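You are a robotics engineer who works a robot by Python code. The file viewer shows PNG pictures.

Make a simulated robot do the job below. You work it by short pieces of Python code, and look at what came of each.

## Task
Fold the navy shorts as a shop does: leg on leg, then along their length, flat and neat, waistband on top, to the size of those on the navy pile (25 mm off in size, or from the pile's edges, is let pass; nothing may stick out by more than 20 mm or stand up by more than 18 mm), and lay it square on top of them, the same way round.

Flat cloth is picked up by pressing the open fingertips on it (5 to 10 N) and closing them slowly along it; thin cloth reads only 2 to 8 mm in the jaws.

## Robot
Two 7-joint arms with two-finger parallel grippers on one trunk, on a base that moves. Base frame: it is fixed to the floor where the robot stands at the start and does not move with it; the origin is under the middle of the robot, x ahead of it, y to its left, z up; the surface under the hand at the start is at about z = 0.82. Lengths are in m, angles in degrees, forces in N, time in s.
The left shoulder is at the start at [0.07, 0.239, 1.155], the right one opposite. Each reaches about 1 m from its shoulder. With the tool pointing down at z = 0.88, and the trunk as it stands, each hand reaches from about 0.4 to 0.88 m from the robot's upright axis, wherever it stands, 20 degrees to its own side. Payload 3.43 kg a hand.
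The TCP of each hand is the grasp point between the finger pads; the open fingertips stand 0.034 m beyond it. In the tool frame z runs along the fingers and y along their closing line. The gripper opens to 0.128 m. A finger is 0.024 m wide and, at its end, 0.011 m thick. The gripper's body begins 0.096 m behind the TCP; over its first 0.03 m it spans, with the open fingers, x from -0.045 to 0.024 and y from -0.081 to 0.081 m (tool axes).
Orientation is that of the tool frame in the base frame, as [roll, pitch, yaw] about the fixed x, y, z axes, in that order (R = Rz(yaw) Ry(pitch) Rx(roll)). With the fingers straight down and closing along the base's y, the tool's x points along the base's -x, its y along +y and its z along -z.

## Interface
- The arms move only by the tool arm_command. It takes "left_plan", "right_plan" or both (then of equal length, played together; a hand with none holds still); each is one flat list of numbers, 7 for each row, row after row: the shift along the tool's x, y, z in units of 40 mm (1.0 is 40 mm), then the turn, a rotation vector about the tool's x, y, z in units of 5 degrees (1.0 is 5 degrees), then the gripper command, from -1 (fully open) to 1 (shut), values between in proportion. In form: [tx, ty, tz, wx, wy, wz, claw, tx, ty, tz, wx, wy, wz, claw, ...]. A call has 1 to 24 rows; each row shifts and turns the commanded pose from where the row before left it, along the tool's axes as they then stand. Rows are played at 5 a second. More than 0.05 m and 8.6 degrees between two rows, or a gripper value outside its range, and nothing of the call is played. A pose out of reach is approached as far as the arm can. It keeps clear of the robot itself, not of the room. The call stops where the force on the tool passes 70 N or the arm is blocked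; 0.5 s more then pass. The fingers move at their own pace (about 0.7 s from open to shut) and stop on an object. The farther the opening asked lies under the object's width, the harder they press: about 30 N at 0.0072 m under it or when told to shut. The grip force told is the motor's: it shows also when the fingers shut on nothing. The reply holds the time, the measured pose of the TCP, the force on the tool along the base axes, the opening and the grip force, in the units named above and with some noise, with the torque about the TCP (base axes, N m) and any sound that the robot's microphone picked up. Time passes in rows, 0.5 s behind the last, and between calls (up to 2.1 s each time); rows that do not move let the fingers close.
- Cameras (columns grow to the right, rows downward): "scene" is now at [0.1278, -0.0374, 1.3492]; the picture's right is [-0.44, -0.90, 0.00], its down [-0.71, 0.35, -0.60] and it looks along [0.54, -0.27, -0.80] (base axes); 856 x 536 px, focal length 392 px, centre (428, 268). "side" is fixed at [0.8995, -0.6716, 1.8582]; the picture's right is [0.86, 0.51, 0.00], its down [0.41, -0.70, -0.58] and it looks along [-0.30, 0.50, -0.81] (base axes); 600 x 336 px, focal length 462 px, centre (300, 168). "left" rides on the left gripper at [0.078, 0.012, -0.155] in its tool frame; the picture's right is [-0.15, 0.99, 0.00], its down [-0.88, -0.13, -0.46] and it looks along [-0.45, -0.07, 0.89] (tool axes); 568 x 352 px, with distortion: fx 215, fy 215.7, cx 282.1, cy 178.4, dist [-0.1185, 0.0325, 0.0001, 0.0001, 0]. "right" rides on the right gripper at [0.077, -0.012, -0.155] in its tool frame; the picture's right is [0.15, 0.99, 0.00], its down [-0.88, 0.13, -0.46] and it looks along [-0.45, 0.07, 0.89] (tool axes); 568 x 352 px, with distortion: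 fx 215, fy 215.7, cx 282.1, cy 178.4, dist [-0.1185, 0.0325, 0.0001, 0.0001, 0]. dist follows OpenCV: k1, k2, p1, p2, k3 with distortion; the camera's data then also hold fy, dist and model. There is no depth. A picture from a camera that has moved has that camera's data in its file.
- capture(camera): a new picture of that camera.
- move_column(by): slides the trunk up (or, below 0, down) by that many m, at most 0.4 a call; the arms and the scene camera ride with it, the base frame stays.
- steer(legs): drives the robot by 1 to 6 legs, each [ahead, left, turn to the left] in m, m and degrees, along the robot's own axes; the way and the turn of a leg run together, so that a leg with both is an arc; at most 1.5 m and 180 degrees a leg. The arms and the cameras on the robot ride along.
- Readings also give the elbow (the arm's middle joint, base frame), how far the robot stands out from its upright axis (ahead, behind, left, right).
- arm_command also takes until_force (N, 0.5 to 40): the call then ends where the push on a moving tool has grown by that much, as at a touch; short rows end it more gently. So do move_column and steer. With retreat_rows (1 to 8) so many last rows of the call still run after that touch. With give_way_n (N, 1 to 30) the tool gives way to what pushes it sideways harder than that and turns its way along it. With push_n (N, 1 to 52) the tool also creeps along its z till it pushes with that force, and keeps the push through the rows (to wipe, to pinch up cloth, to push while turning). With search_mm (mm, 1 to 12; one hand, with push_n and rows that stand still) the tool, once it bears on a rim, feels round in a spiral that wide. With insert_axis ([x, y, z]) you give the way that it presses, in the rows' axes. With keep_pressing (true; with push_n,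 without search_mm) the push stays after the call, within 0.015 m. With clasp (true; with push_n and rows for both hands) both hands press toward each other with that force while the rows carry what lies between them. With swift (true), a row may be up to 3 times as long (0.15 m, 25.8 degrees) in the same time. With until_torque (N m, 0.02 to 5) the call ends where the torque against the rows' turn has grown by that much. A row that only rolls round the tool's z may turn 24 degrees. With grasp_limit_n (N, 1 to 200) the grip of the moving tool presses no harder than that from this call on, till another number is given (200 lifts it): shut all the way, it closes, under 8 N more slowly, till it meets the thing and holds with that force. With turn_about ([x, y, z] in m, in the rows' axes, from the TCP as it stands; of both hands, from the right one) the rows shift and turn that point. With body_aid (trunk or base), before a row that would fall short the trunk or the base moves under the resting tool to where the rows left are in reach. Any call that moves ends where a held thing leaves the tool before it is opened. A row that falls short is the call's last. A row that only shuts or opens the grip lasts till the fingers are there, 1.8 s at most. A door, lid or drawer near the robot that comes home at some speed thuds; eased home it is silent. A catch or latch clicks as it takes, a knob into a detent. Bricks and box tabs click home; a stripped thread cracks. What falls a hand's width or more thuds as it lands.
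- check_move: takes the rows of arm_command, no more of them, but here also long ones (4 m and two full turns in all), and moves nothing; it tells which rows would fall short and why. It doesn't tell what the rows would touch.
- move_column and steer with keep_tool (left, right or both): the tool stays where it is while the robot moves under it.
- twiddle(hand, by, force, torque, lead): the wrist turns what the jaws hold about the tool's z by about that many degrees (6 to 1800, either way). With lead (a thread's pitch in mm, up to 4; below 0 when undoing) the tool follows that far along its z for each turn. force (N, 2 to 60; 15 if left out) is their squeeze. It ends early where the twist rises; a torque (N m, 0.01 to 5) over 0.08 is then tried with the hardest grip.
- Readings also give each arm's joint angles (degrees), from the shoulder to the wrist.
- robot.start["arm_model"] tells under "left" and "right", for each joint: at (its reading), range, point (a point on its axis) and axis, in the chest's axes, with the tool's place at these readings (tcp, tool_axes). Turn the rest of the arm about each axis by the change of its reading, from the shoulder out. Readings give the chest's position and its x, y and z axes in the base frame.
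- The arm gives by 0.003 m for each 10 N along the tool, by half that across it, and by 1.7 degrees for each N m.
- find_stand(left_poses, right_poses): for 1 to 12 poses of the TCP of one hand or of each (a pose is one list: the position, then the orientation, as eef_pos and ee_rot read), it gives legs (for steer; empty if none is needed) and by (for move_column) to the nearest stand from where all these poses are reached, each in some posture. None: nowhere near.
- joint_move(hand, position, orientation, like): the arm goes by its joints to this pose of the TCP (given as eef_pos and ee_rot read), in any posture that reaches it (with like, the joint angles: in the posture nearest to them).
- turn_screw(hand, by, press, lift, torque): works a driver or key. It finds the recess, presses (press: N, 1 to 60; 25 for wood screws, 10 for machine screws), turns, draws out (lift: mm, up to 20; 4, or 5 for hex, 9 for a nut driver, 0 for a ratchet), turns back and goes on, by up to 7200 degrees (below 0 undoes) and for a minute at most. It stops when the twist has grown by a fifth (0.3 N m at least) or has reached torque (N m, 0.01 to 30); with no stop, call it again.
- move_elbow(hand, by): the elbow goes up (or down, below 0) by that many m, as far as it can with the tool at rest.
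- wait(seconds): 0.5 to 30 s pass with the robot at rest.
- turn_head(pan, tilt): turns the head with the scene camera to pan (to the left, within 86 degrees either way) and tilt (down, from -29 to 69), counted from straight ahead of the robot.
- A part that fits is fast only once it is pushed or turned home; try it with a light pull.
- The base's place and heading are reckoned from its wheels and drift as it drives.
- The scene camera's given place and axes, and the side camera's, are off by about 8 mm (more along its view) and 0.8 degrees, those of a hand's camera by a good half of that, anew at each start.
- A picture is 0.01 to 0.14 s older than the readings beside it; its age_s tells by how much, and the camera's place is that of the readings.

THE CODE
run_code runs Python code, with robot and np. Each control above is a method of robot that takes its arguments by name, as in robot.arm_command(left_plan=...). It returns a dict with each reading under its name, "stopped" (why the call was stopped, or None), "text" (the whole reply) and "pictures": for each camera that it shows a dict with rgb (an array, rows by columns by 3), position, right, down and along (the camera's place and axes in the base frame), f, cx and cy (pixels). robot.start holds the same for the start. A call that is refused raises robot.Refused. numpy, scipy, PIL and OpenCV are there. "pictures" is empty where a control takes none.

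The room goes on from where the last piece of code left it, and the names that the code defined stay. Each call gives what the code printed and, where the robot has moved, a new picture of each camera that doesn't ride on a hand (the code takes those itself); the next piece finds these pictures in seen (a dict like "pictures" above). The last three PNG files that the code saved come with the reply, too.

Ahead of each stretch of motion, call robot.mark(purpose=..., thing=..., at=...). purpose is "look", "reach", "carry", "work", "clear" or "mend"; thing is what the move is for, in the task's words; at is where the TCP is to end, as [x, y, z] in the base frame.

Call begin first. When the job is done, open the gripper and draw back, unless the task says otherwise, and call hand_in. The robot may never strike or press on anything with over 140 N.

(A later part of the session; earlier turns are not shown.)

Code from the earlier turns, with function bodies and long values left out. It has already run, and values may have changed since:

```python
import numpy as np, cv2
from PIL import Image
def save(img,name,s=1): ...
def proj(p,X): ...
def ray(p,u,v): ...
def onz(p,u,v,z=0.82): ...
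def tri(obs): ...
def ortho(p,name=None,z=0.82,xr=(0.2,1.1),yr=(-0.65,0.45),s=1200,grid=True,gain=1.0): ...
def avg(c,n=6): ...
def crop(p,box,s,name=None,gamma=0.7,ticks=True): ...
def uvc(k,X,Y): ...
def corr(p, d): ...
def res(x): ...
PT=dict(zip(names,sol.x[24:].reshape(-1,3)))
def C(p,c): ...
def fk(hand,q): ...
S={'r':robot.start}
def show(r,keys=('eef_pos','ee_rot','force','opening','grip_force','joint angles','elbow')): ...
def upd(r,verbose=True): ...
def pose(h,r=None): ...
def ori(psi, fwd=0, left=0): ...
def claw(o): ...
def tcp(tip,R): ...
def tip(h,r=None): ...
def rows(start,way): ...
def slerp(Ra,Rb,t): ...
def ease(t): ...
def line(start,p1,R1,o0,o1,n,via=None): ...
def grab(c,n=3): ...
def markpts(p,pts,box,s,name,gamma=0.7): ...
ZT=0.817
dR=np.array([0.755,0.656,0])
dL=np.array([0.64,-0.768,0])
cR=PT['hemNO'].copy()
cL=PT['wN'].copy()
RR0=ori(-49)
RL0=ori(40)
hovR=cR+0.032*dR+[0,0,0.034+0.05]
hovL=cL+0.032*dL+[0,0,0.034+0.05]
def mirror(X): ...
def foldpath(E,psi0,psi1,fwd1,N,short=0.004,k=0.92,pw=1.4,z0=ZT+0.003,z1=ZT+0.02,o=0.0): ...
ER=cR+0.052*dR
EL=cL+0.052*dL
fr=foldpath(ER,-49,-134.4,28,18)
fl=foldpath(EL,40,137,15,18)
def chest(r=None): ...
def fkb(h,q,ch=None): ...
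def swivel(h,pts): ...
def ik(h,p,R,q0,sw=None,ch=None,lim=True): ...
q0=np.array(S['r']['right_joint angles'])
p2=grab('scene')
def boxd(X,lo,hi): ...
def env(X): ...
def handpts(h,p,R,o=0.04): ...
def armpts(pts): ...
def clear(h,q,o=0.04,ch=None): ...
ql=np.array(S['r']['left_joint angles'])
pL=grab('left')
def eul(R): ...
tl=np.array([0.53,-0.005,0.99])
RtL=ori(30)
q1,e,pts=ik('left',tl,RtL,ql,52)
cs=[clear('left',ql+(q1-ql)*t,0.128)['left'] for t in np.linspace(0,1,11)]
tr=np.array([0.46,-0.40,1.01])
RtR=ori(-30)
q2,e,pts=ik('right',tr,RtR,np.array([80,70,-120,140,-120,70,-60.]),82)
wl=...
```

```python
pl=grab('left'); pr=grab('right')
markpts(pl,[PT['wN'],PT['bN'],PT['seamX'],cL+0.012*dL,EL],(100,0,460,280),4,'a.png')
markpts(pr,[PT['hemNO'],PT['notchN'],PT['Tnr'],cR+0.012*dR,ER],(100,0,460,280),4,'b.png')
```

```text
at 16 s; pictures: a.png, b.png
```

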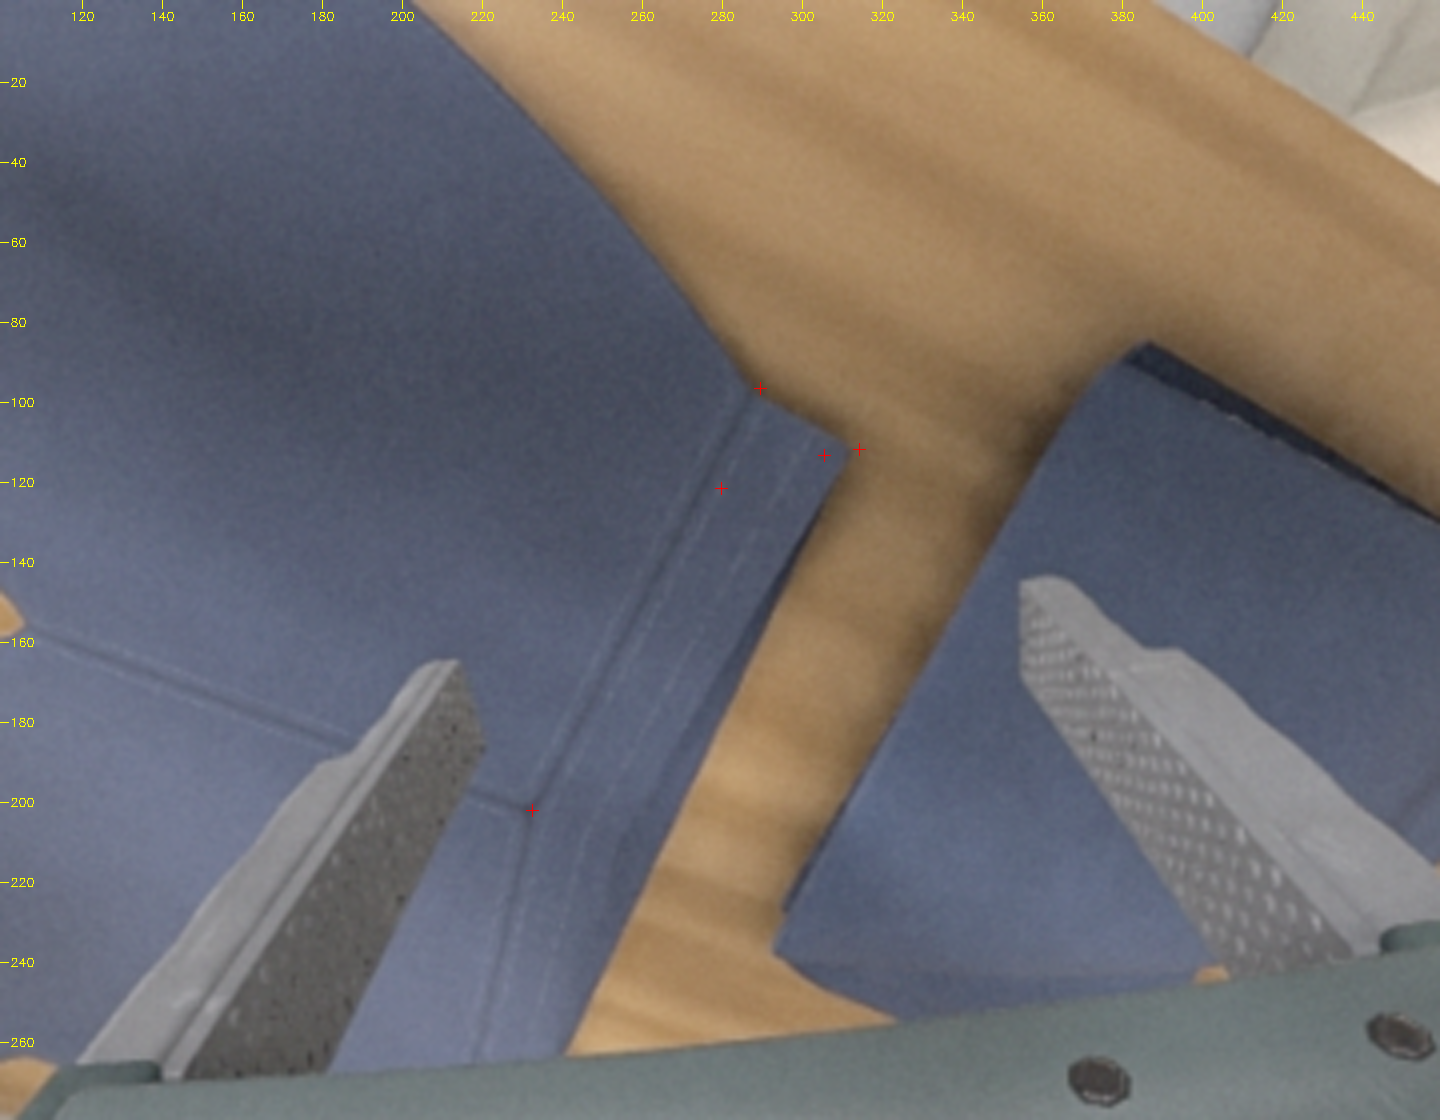

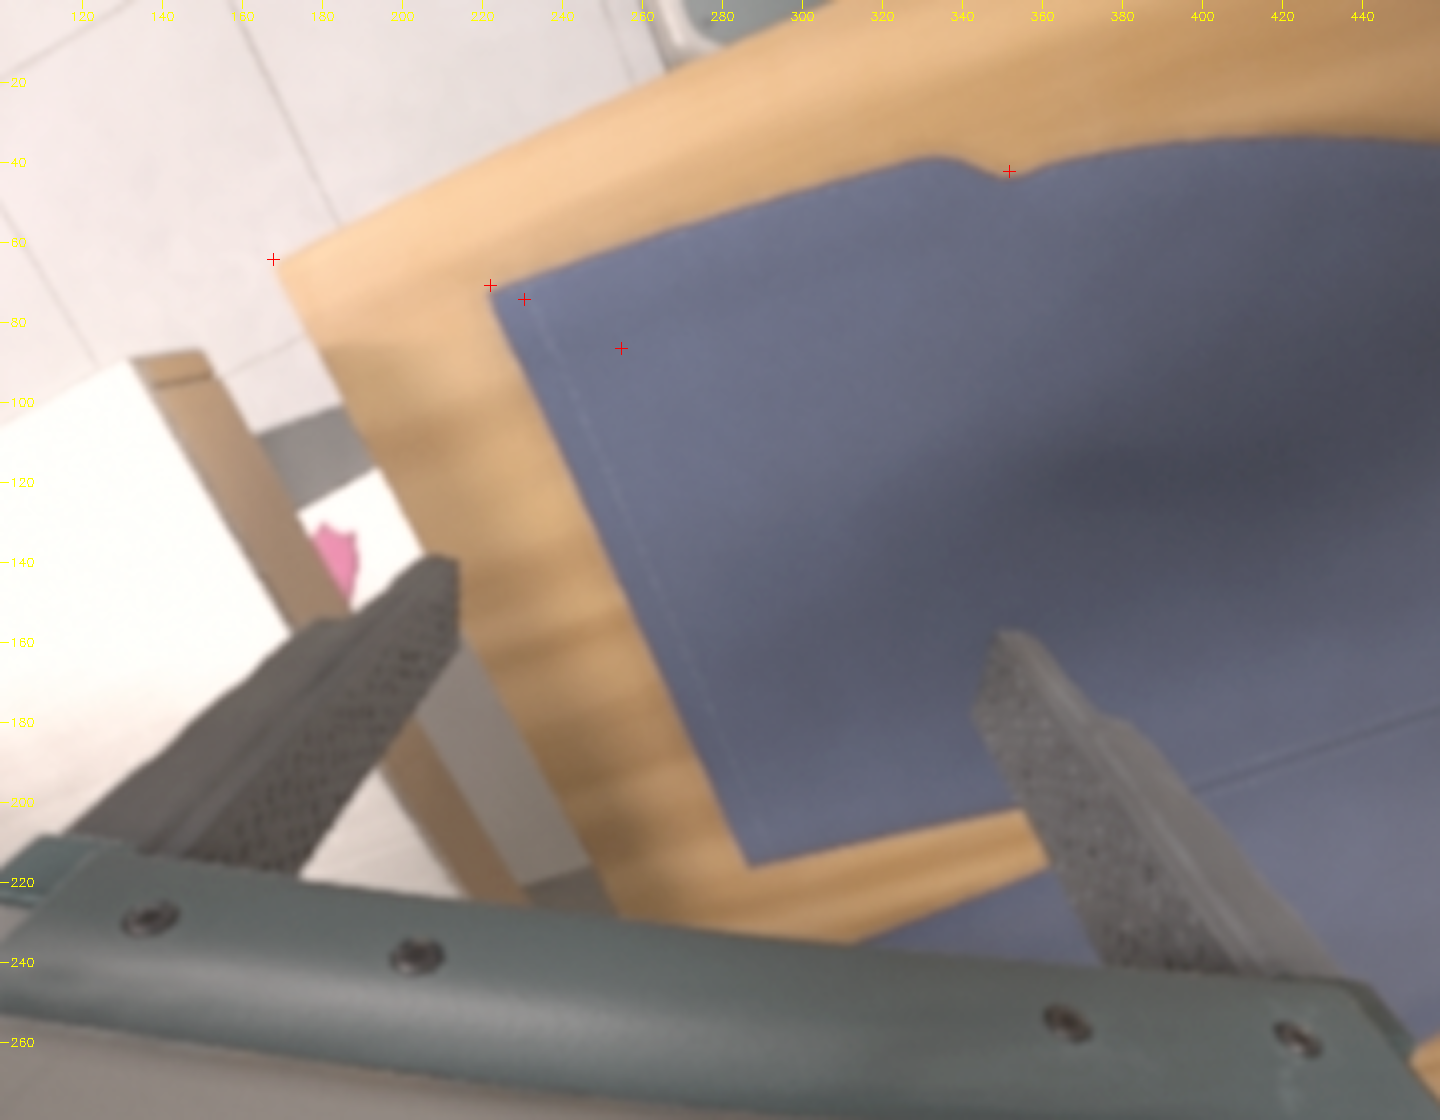

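```python
cR=onz(pr,221.5,72.75,0.824); cL=onz(pl,312.75,112.5,0.826); print(cR,cL); cR[2]=cL[2]=ZT
ER=cR+0.053*dR; EL=cL+0.053*dL
gR=cR+0.033*dR+[0,0,0.034+0.012]; gL=cL+0.033*dL+[0,0,0.034+0.012]
robot.mark(purpose='reach',thing='navy shorts, near waistband and hem corners',at=[float(x) for x in gR])
wl=line(pose('left'),gL,RL0,0.128,0.04,8,via=gL+[0,0,0.06]); wr=line(pose('right'),gR,RR0,0.128,0.04,8,via=gR+[0.02,0,0.05])
# fingers reach their opening before the last rows
wl=[(a,b,max(0.04,0.128-0.022*(i+1))) for i,(a,b,c) in enumerate(wl)]; wr=[(a,b,max(0.04,0.128-0.022*(i+1))) for i,(a,b,c) in enumerate(wr)]
r=upd(robot.arm_command(left_plan=rows(pose('left'),wl),right_plan=rows(pose('right'),wr)))
still=lambda o,n:[0,0,0,0,0,0,claw(o)]*n
if r['stopped'] is None and np.linalg.norm(pose('right')[0]-gR)<0.005 and np.linalg.norm(pose('left')[0]-gL)<0.005:
    r=upd(robot.arm_command(left_plan=still(0.04,6),right_plan=still(0.04,6),push_n=7))
print(r['text'][:300])
def hands(box=(150,60,420,280),s=3,name='h.png',n=2):
    global pl,pr
    pl=grab('left',n); pr=grab('right',n)
    Image.fromarray(np.hstack([crop(pl,box,s),crop(pr,box,s)])).save(name)
hands()
```

```text
[ 0.356 -0.453  0.824] [0.49  0.023 0.826]
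t 18.2 stopped: None
  left {'eef_pos': [0.5117, -0.0016, 0.8628], 'ee_rot': [179.9, 0.1, -139.8], 'force': [0.4, 0.1, 0.7], 'opening': 0.0398, 'grip_force': 0.0, 'joint angles': [88.5, 18.5, -126.4, 118.0, -111.1, 58.9, -33.7], 'elbow': [0.556, 0.279, 1.285]}
  right {'eef_pos': [0.38, -0.4315, 0.8628], 'ee_rot': [180.0, 0.0, 131.2], 'force': [0.2, -0.3, 0.5], 'opening': 0.04, 'grip_force': 0.0, 'joint angles': [63.9, 74.8, -108.8, 139.1, -130.2, 68.6, -57.7], 'elbow': [0.265, -0.716, 1.243]}
  base [0.0693, -0.0668, -0.0] chest [0.0762, -0.0728, 1.3147] out [0.56, 0.3, 0.43, 0.72]
t 19.6 stopped: None
  left {'eef_pos': [0.5114, -0.0015, 0.8572], 'ee_rot': [-179.9, 0.1, -139.9], 'force': [1.2, -1.0, 5.5], 'opening': 0.0398, 'grip_force': 0.1, 'joint angles': [87.8, 18.4, -126.6, 117.5, -111.8, 58.6, -33.8], 'elbow': [0.556, 0.279, 1.28]}
  right {'eef_pos': [0.3803, -0.4319, 0.8564], 'ee_rot': [-180.0, 0.2, 131.2], 'force': [-0.8, -1.1, 8.9], 'opening': 0.04, 'grip_force': 0.0, 'joint angles': [63.1, 74.3, -108.9, 138.2, -131.0, 68.0, -57.6], 'elbow': [0.267, -0.715, 1.24]}
  base [0.0693, -0.0668, -0.0] chest [0.0751, -0.0724, 1.315] out [0.56, 0.3, 0.43, 0.72]
time_s: 19.6
left_eef_pos: [0.5114, -0.0015, 0.8572]
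left_ee_rot: [-179.9, 0.1, -139.9]
left_force: [1.2, -1.0, 5.5]
left_mean force: [0.89, -0.18, 1.98]
left_moment: [0.0, 0.16, 0.01]
left_opening: 0.0398
left_grip_force: 0.1
left_joint angles: [87.8, 18.4, -126.6, 117.5, -111.8, 58.6, -33.8]
left_
at 20 s; pictures: scene, side, h.png
```

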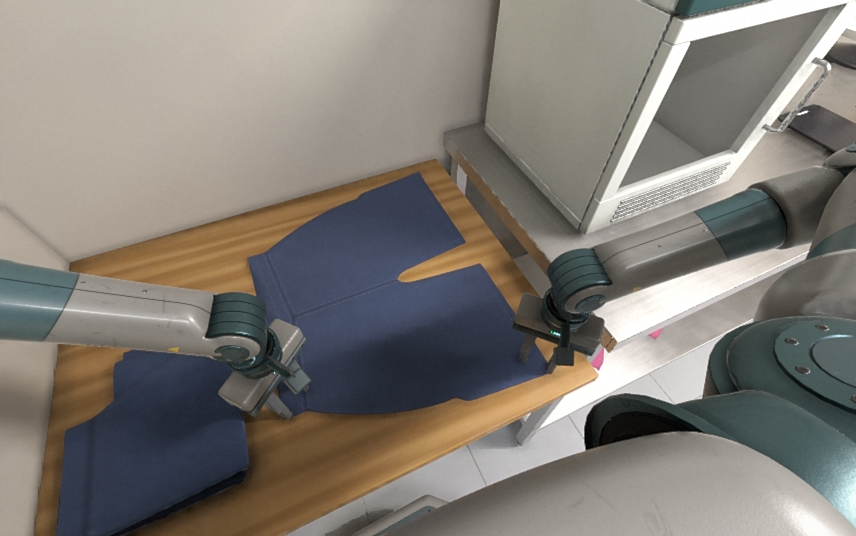

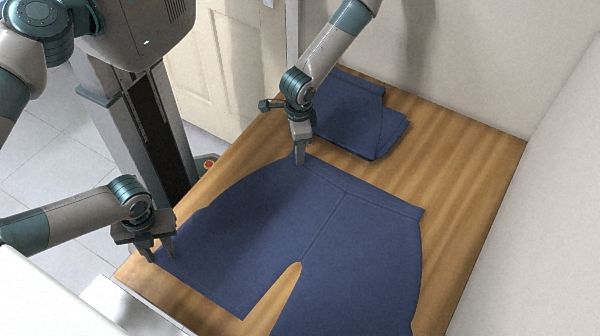

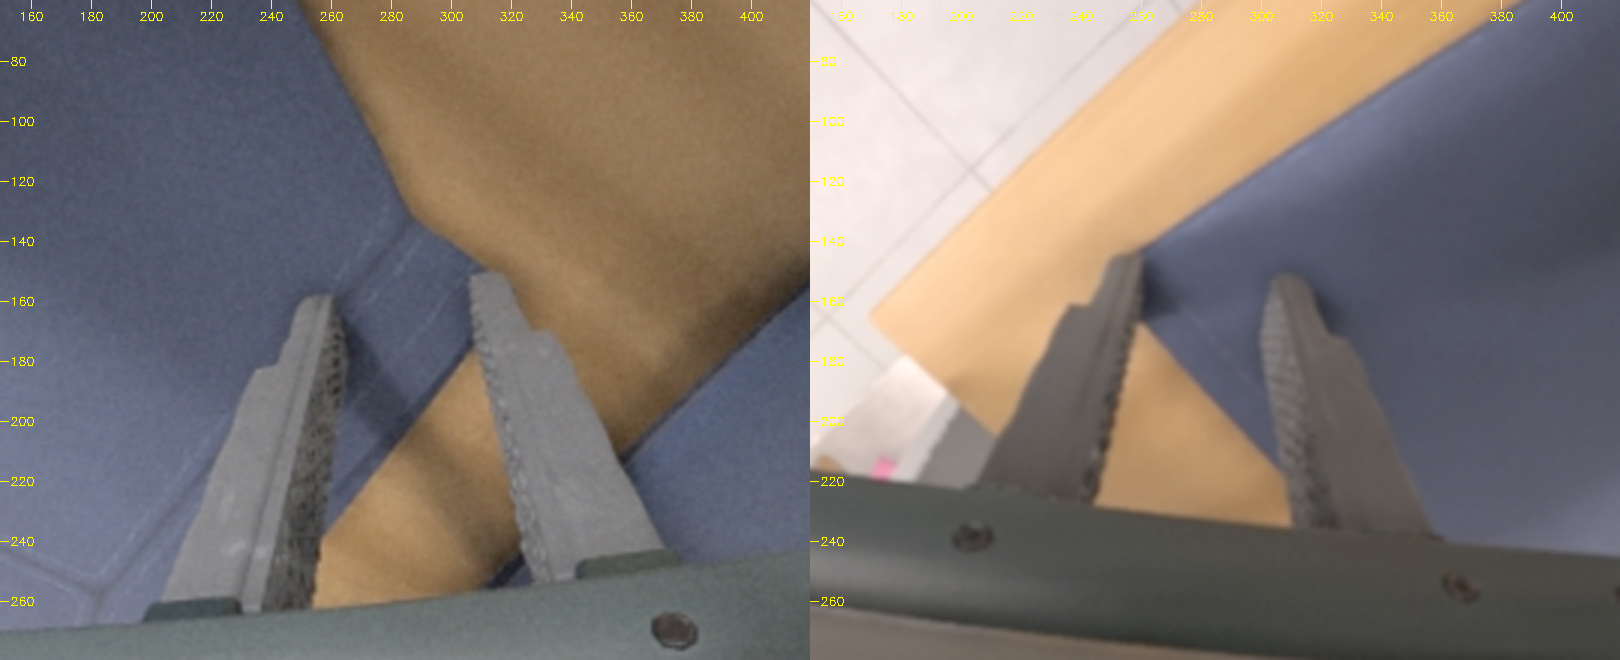

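```python
def pinchrows(o0,n,sgn,tail=2):
    out=[]
    for i in range(1,n+1): out+=[0,sgn*(o0-0.004)/2/n/0.04,0,0,0,0,claw(o0*(1-i/n))]
    return out+[0,0,0,0,0,0,1]*tail
robot.mark(purpose='work',thing='pinch the near corners of the navy shorts',at=[float(ER[0]),float(ER[1]),0.857])
r=upd(robot.arm_command(left_plan=pinchrows(0.04,9,-1),right_plan=pinchrows(0.04,9,1),push_n=7))
hands()
```

```text
t 22.1 stopped: None
  left {'eef_pos': [0.5222, -0.0149, 0.8573], 'ee_rot': [179.6, -0.1, -139.7], 'force': [-1.1, 1.9, 6.9], 'opening': 0.0047, 'grip_force': 30.6, 'joint angles': [87.7, 16.7, -125.5, 114.5, -109.0, 58.7, -35.8], 'elbow': [0.559, 0.266, 1.279]}
  right {'eef_pos': [0.3932, -0.4205, 0.8565], 'ee_rot': [-179.9, 0.2, 131.2], 'force': [-2.1, -2.1, 7.5], 'opening': 0.004, 'grip_force': 3.6, 'joint angles': [63.5, 71.7, -107.8, 137.3, -129.6, 69.4, -56.6], 'elbow': [0.284, -0.708, 1.233]}
  base [0.0692, -0.0668, -0.0] chest [0.0748, -0.0724, 1.3147] out [0.56, 0.3, 0.41, 0.71]
at 22 s; pictures: scene, side, h.png
```

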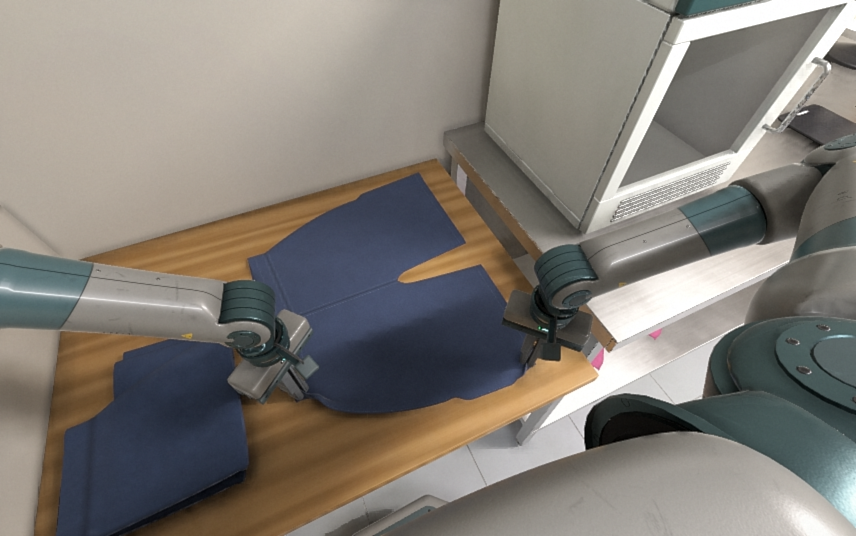

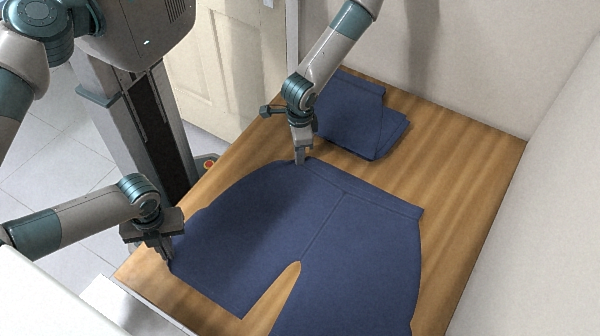

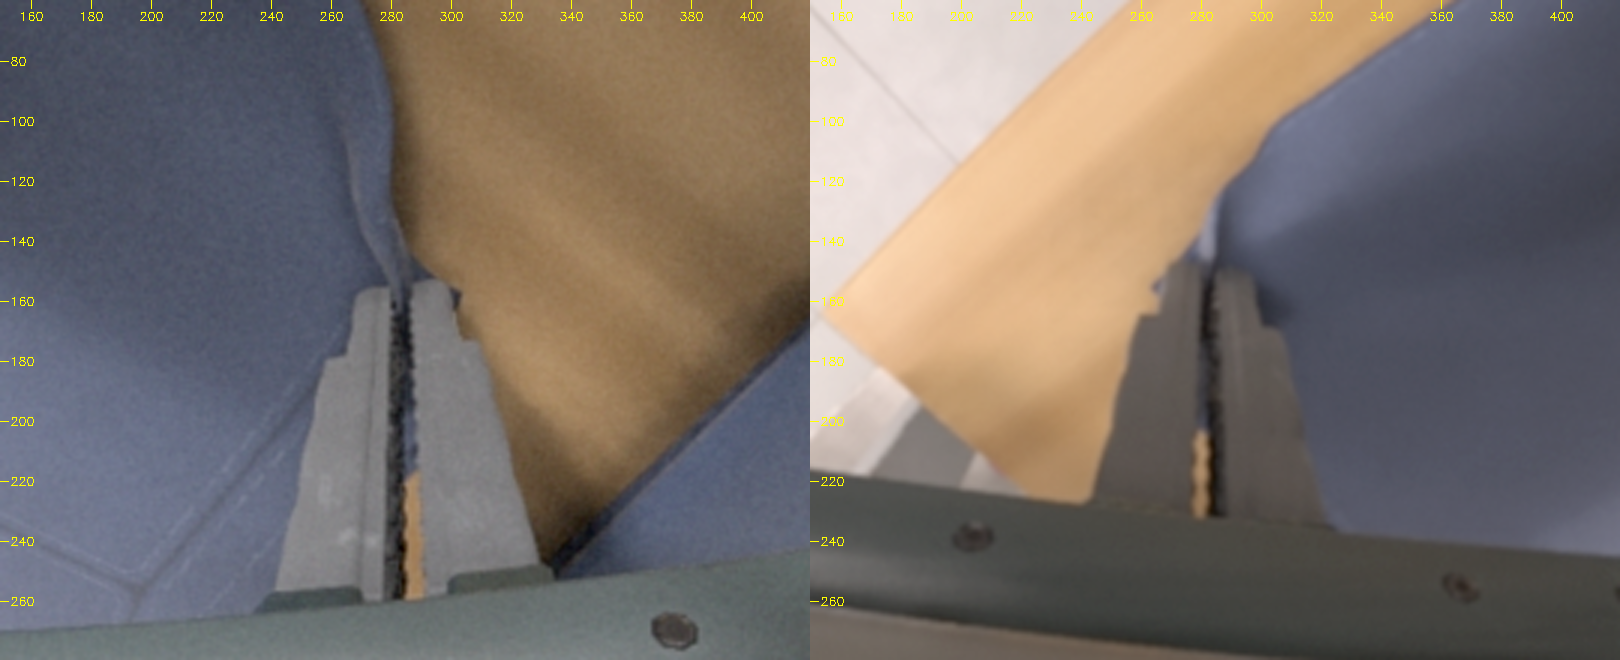

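```python
ZT=0.820
ER=tip('right'); EL=tip('left')
N=30
fr=foldpath(ER,-49,-134.4,28,N,z0=0.824,z1=0.840); fl=foldpath(EL,40,137,15,N,z0=0.824,z1=0.840)
def go(wl=None,wr=None,**k):
    a={}
    if wl: a['left_plan']=rows(pose('left'),wl)
    if wr: a['right_plan']=rows(pose('right'),wr)
    return upd(robot.arm_command(**a,**k))
def chk(wl=None,wr=None):
    a={}
    if wl: a['left_plan']=rows(pose('left'),wl)
    if wr: a['right_plan']=rows(pose('right'),wr)
    t=robot.check_move(**a)['text']; print(t); return 'every row' in t
robot.mark(purpose='work',thing='fold the near leg of the navy shorts onto the far leg',at=[float(x) for x in fr[-1][0]])
print([round(float(np.linalg.norm((a[0]+a[1].apply([0,0,.034]))-(b[0]+b[1].apply([0,0,.034])))),3) for a,b in zip(fl,fr)])
if chk(fl[:14],fr[:14]): r=go(fl[:14],fr[:14])
hands((60,0,520,290),2)
```

```text
[0.425, 0.425, 0.424, 0.423, 0.422, 0.422, 0.421, 0.421, 0.421, 0.421, 0.421, 0.421, 0.422, 0.423, 0.423, 0.423, 0.422, 0.421, 0.421, 0.421, 0.421, 0.421, 0.421, 0.422, 0.422, 0.423, 0.424, 0.425, 0.425, 0.426]
every row is in reach
t 26.4 stopped: None
  left {'eef_pos': [0.6642, -0.0182, 1.0025], 'ee_rot': [-179.7, -0.1, -95.3], 'force': [0.5, -1.6, -0.3], 'opening': 0.0047, 'grip_force': 29.9, 'joint angles': [99.1, 19.1, -114.5, 98.7, -84.7, 67.4, -18.5], 'elbow': [0.554, 0.28, 1.366]}
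  right {'eef_pos': [0.6404, -0.4272, 1.1051], 'ee_rot': [179.7, -0.1, 91.8], 'force': [-0.5, 0.5, -1.0], 'opening': 0.0025, 'grip_force': 29.9, 'joint angles': [91.9, 58.9, -87.8, 108.4, -88.2, 93.0, -42.3], 'elbow': [0.391, -0.661, 1.324]}
  base [0.0693, -0.0668, -0.0] chest [0.0778, -0.0726, 1.3135] out [0.66, 0.3, 0.43, 0.67]
at 27 s; pictures: scene, side, h.png
```

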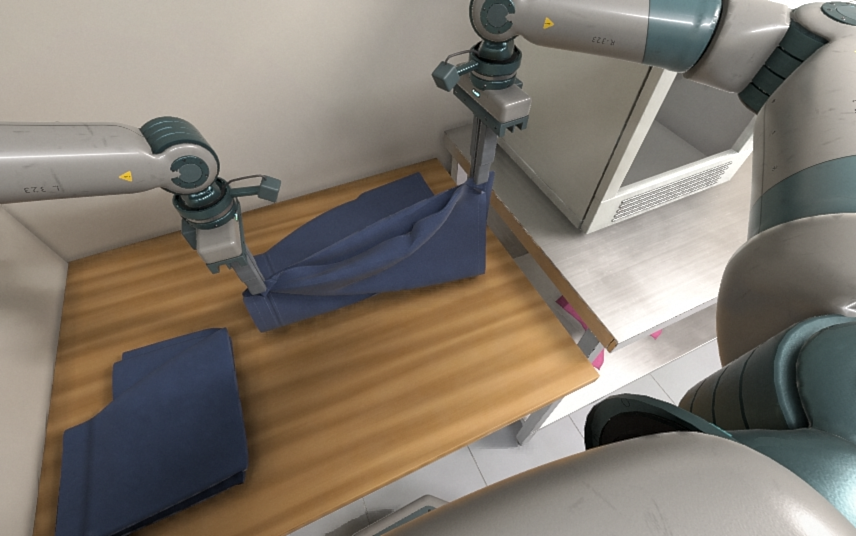

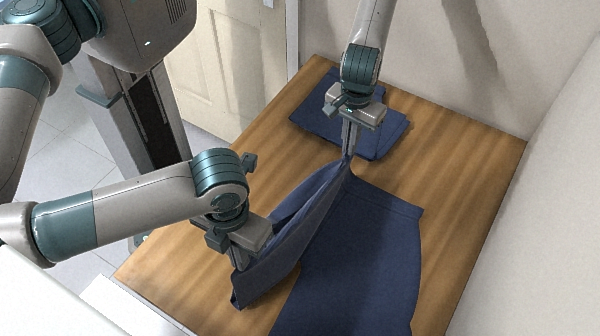

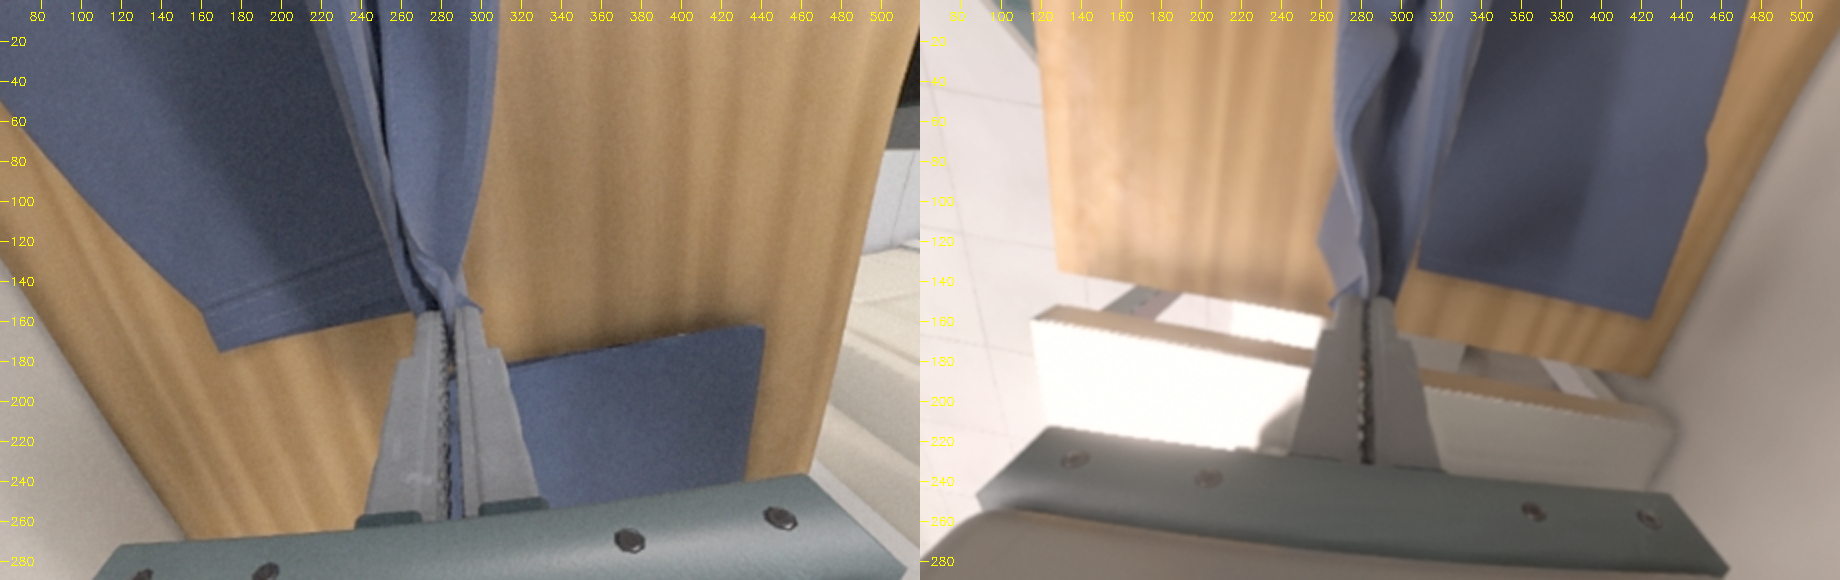

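```python
ps=grab('scene',4); pd=grab('side',6)
_=crop(ps,(220,130,530,350),5,'a.png',0.6)
_=crop(pd,(200,120,440,336),5,'b.png',0.6)
Image.fromarray(np.hstack([crop(pl,(180,0,380,200),4,gamma=.6),crop(pr,(180,0,380,200),4,gamma=.6)])).save('c.png')
```

```text
at 27 s; pictures: a.png, b.png, c.png
```

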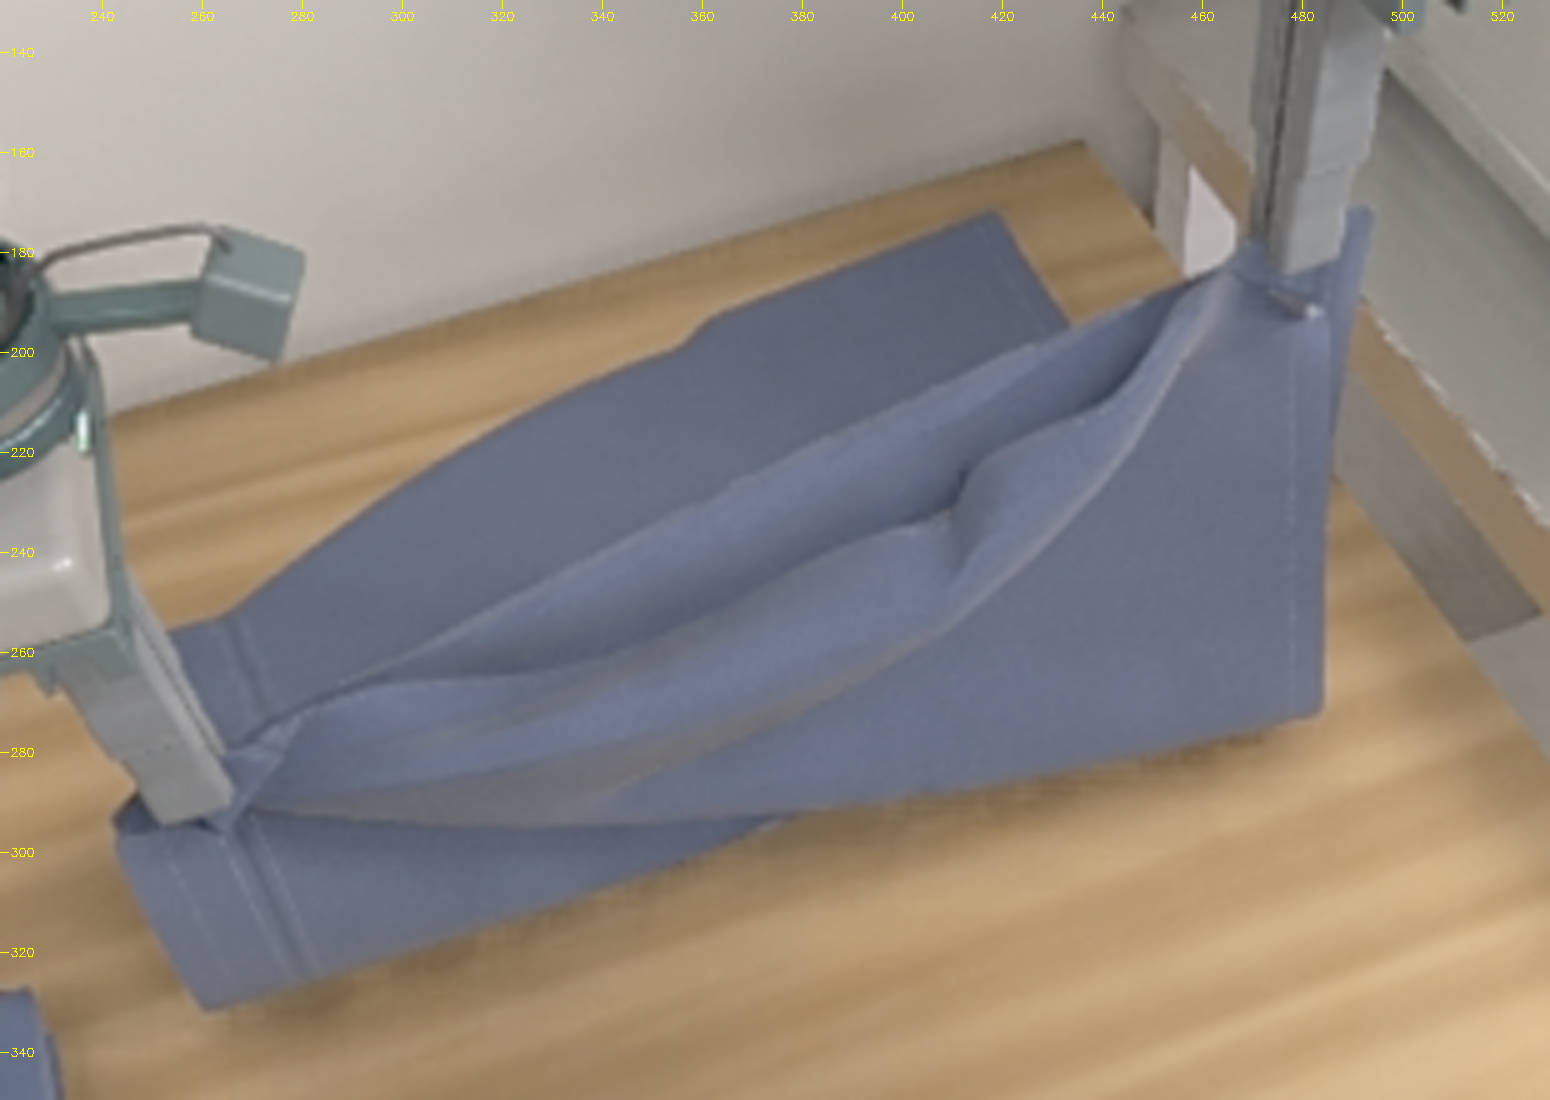

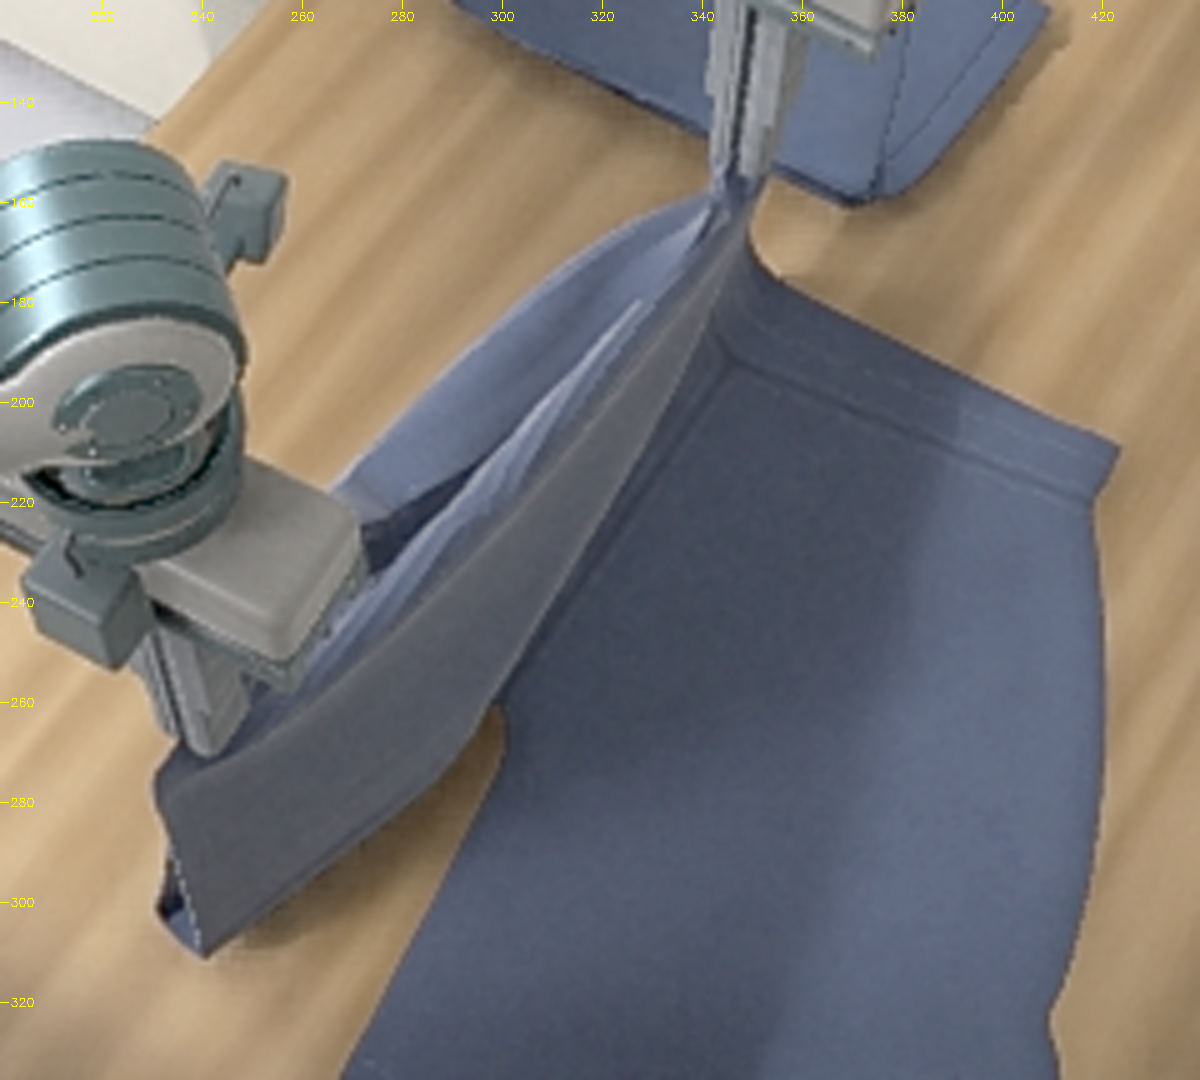

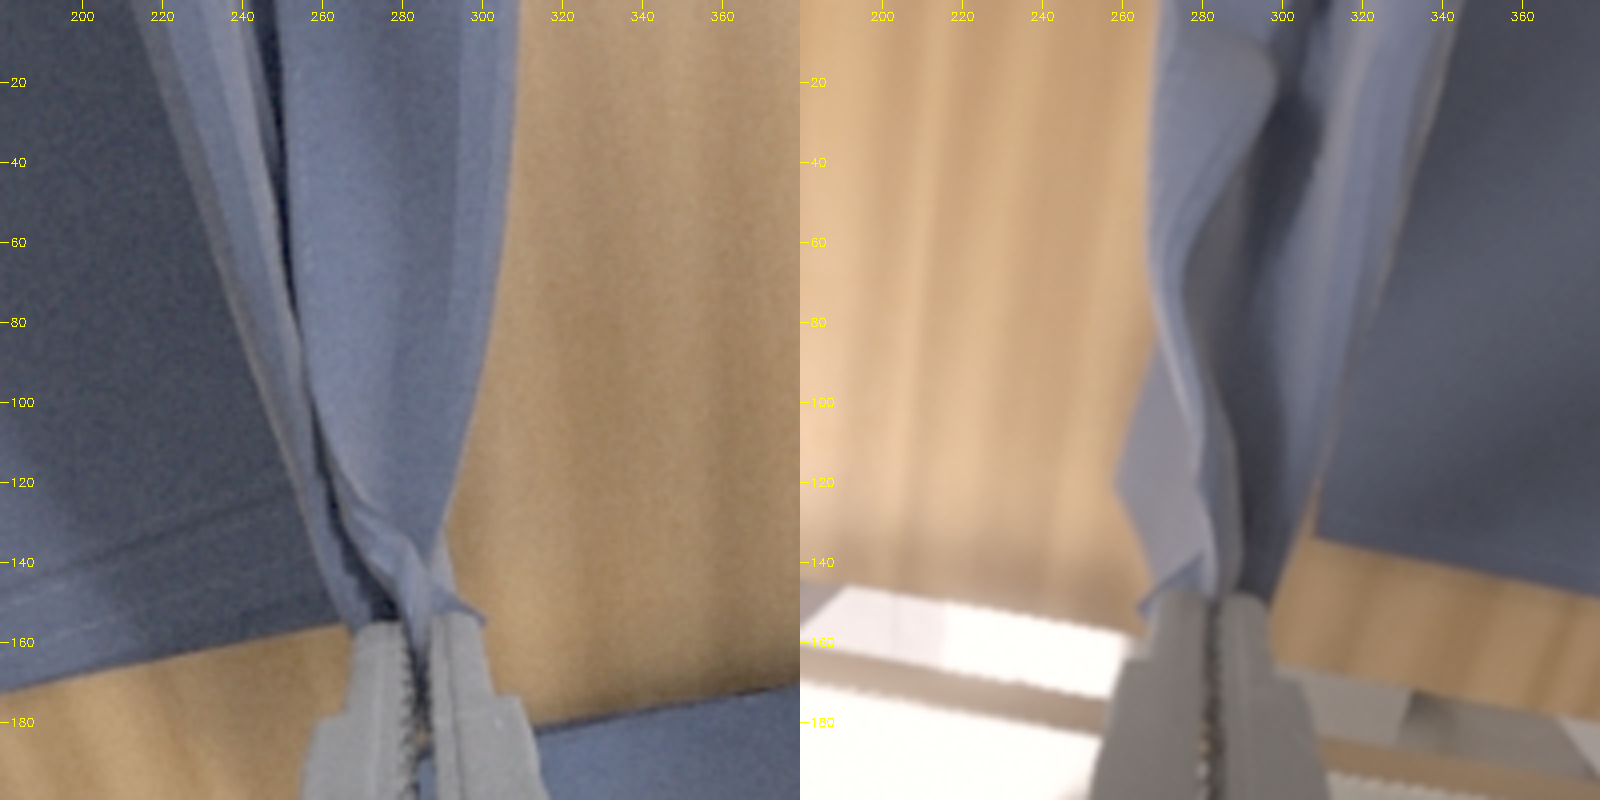

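```python
if chk(fl[14:],fr[14:]): r=go(fl[14:27],fr[14:27])
hands((60,0,520,290),2)
ps=grab('scene',3); pd=grab('side',4)
_=crop(ps,(200,100,510,350),4,'a.png',0.6)
_=crop(pd,(220,140,460,336),5,'b.png',0.6)
```

```text
every row is in reach
t 31.4 stopped: None
  left {'eef_pos': [0.8175, -0.0249, 0.9022], 'ee_rot': [-169.0, -8.9, -51.4], 'force': [-0.2, -1.0, -0.5], 'opening': 0.0045, 'grip_force': 30.3, 'joint angles': [87.6, 10.3, -117.3, 69.9, -96.9, 56.4, 15.2], 'elbow': [0.568, 0.217, 1.283]}
  right {'eef_pos': [0.9048, -0.4375, 0.9208], 'ee_rot': [158.7, -15.8, 55.0], 'force': [0.2, 0.4, 1.0], 'opening': 0.0025, 'grip_force': 29.5, 'joint angles': [73.6, 38.0, -87.6, 62.9, -112.0, 53.8, -20.6], 'elbow': [0.485, -0.548, 1.216]}
  base [0.0693, -0.0668, -0.0] chest [0.0788, -0.0725, 1.3153] out [0.86, 0.3, 0.37, 0.55]
at 31 s; pictures: scene, side, h.png, a.png, b.png
```

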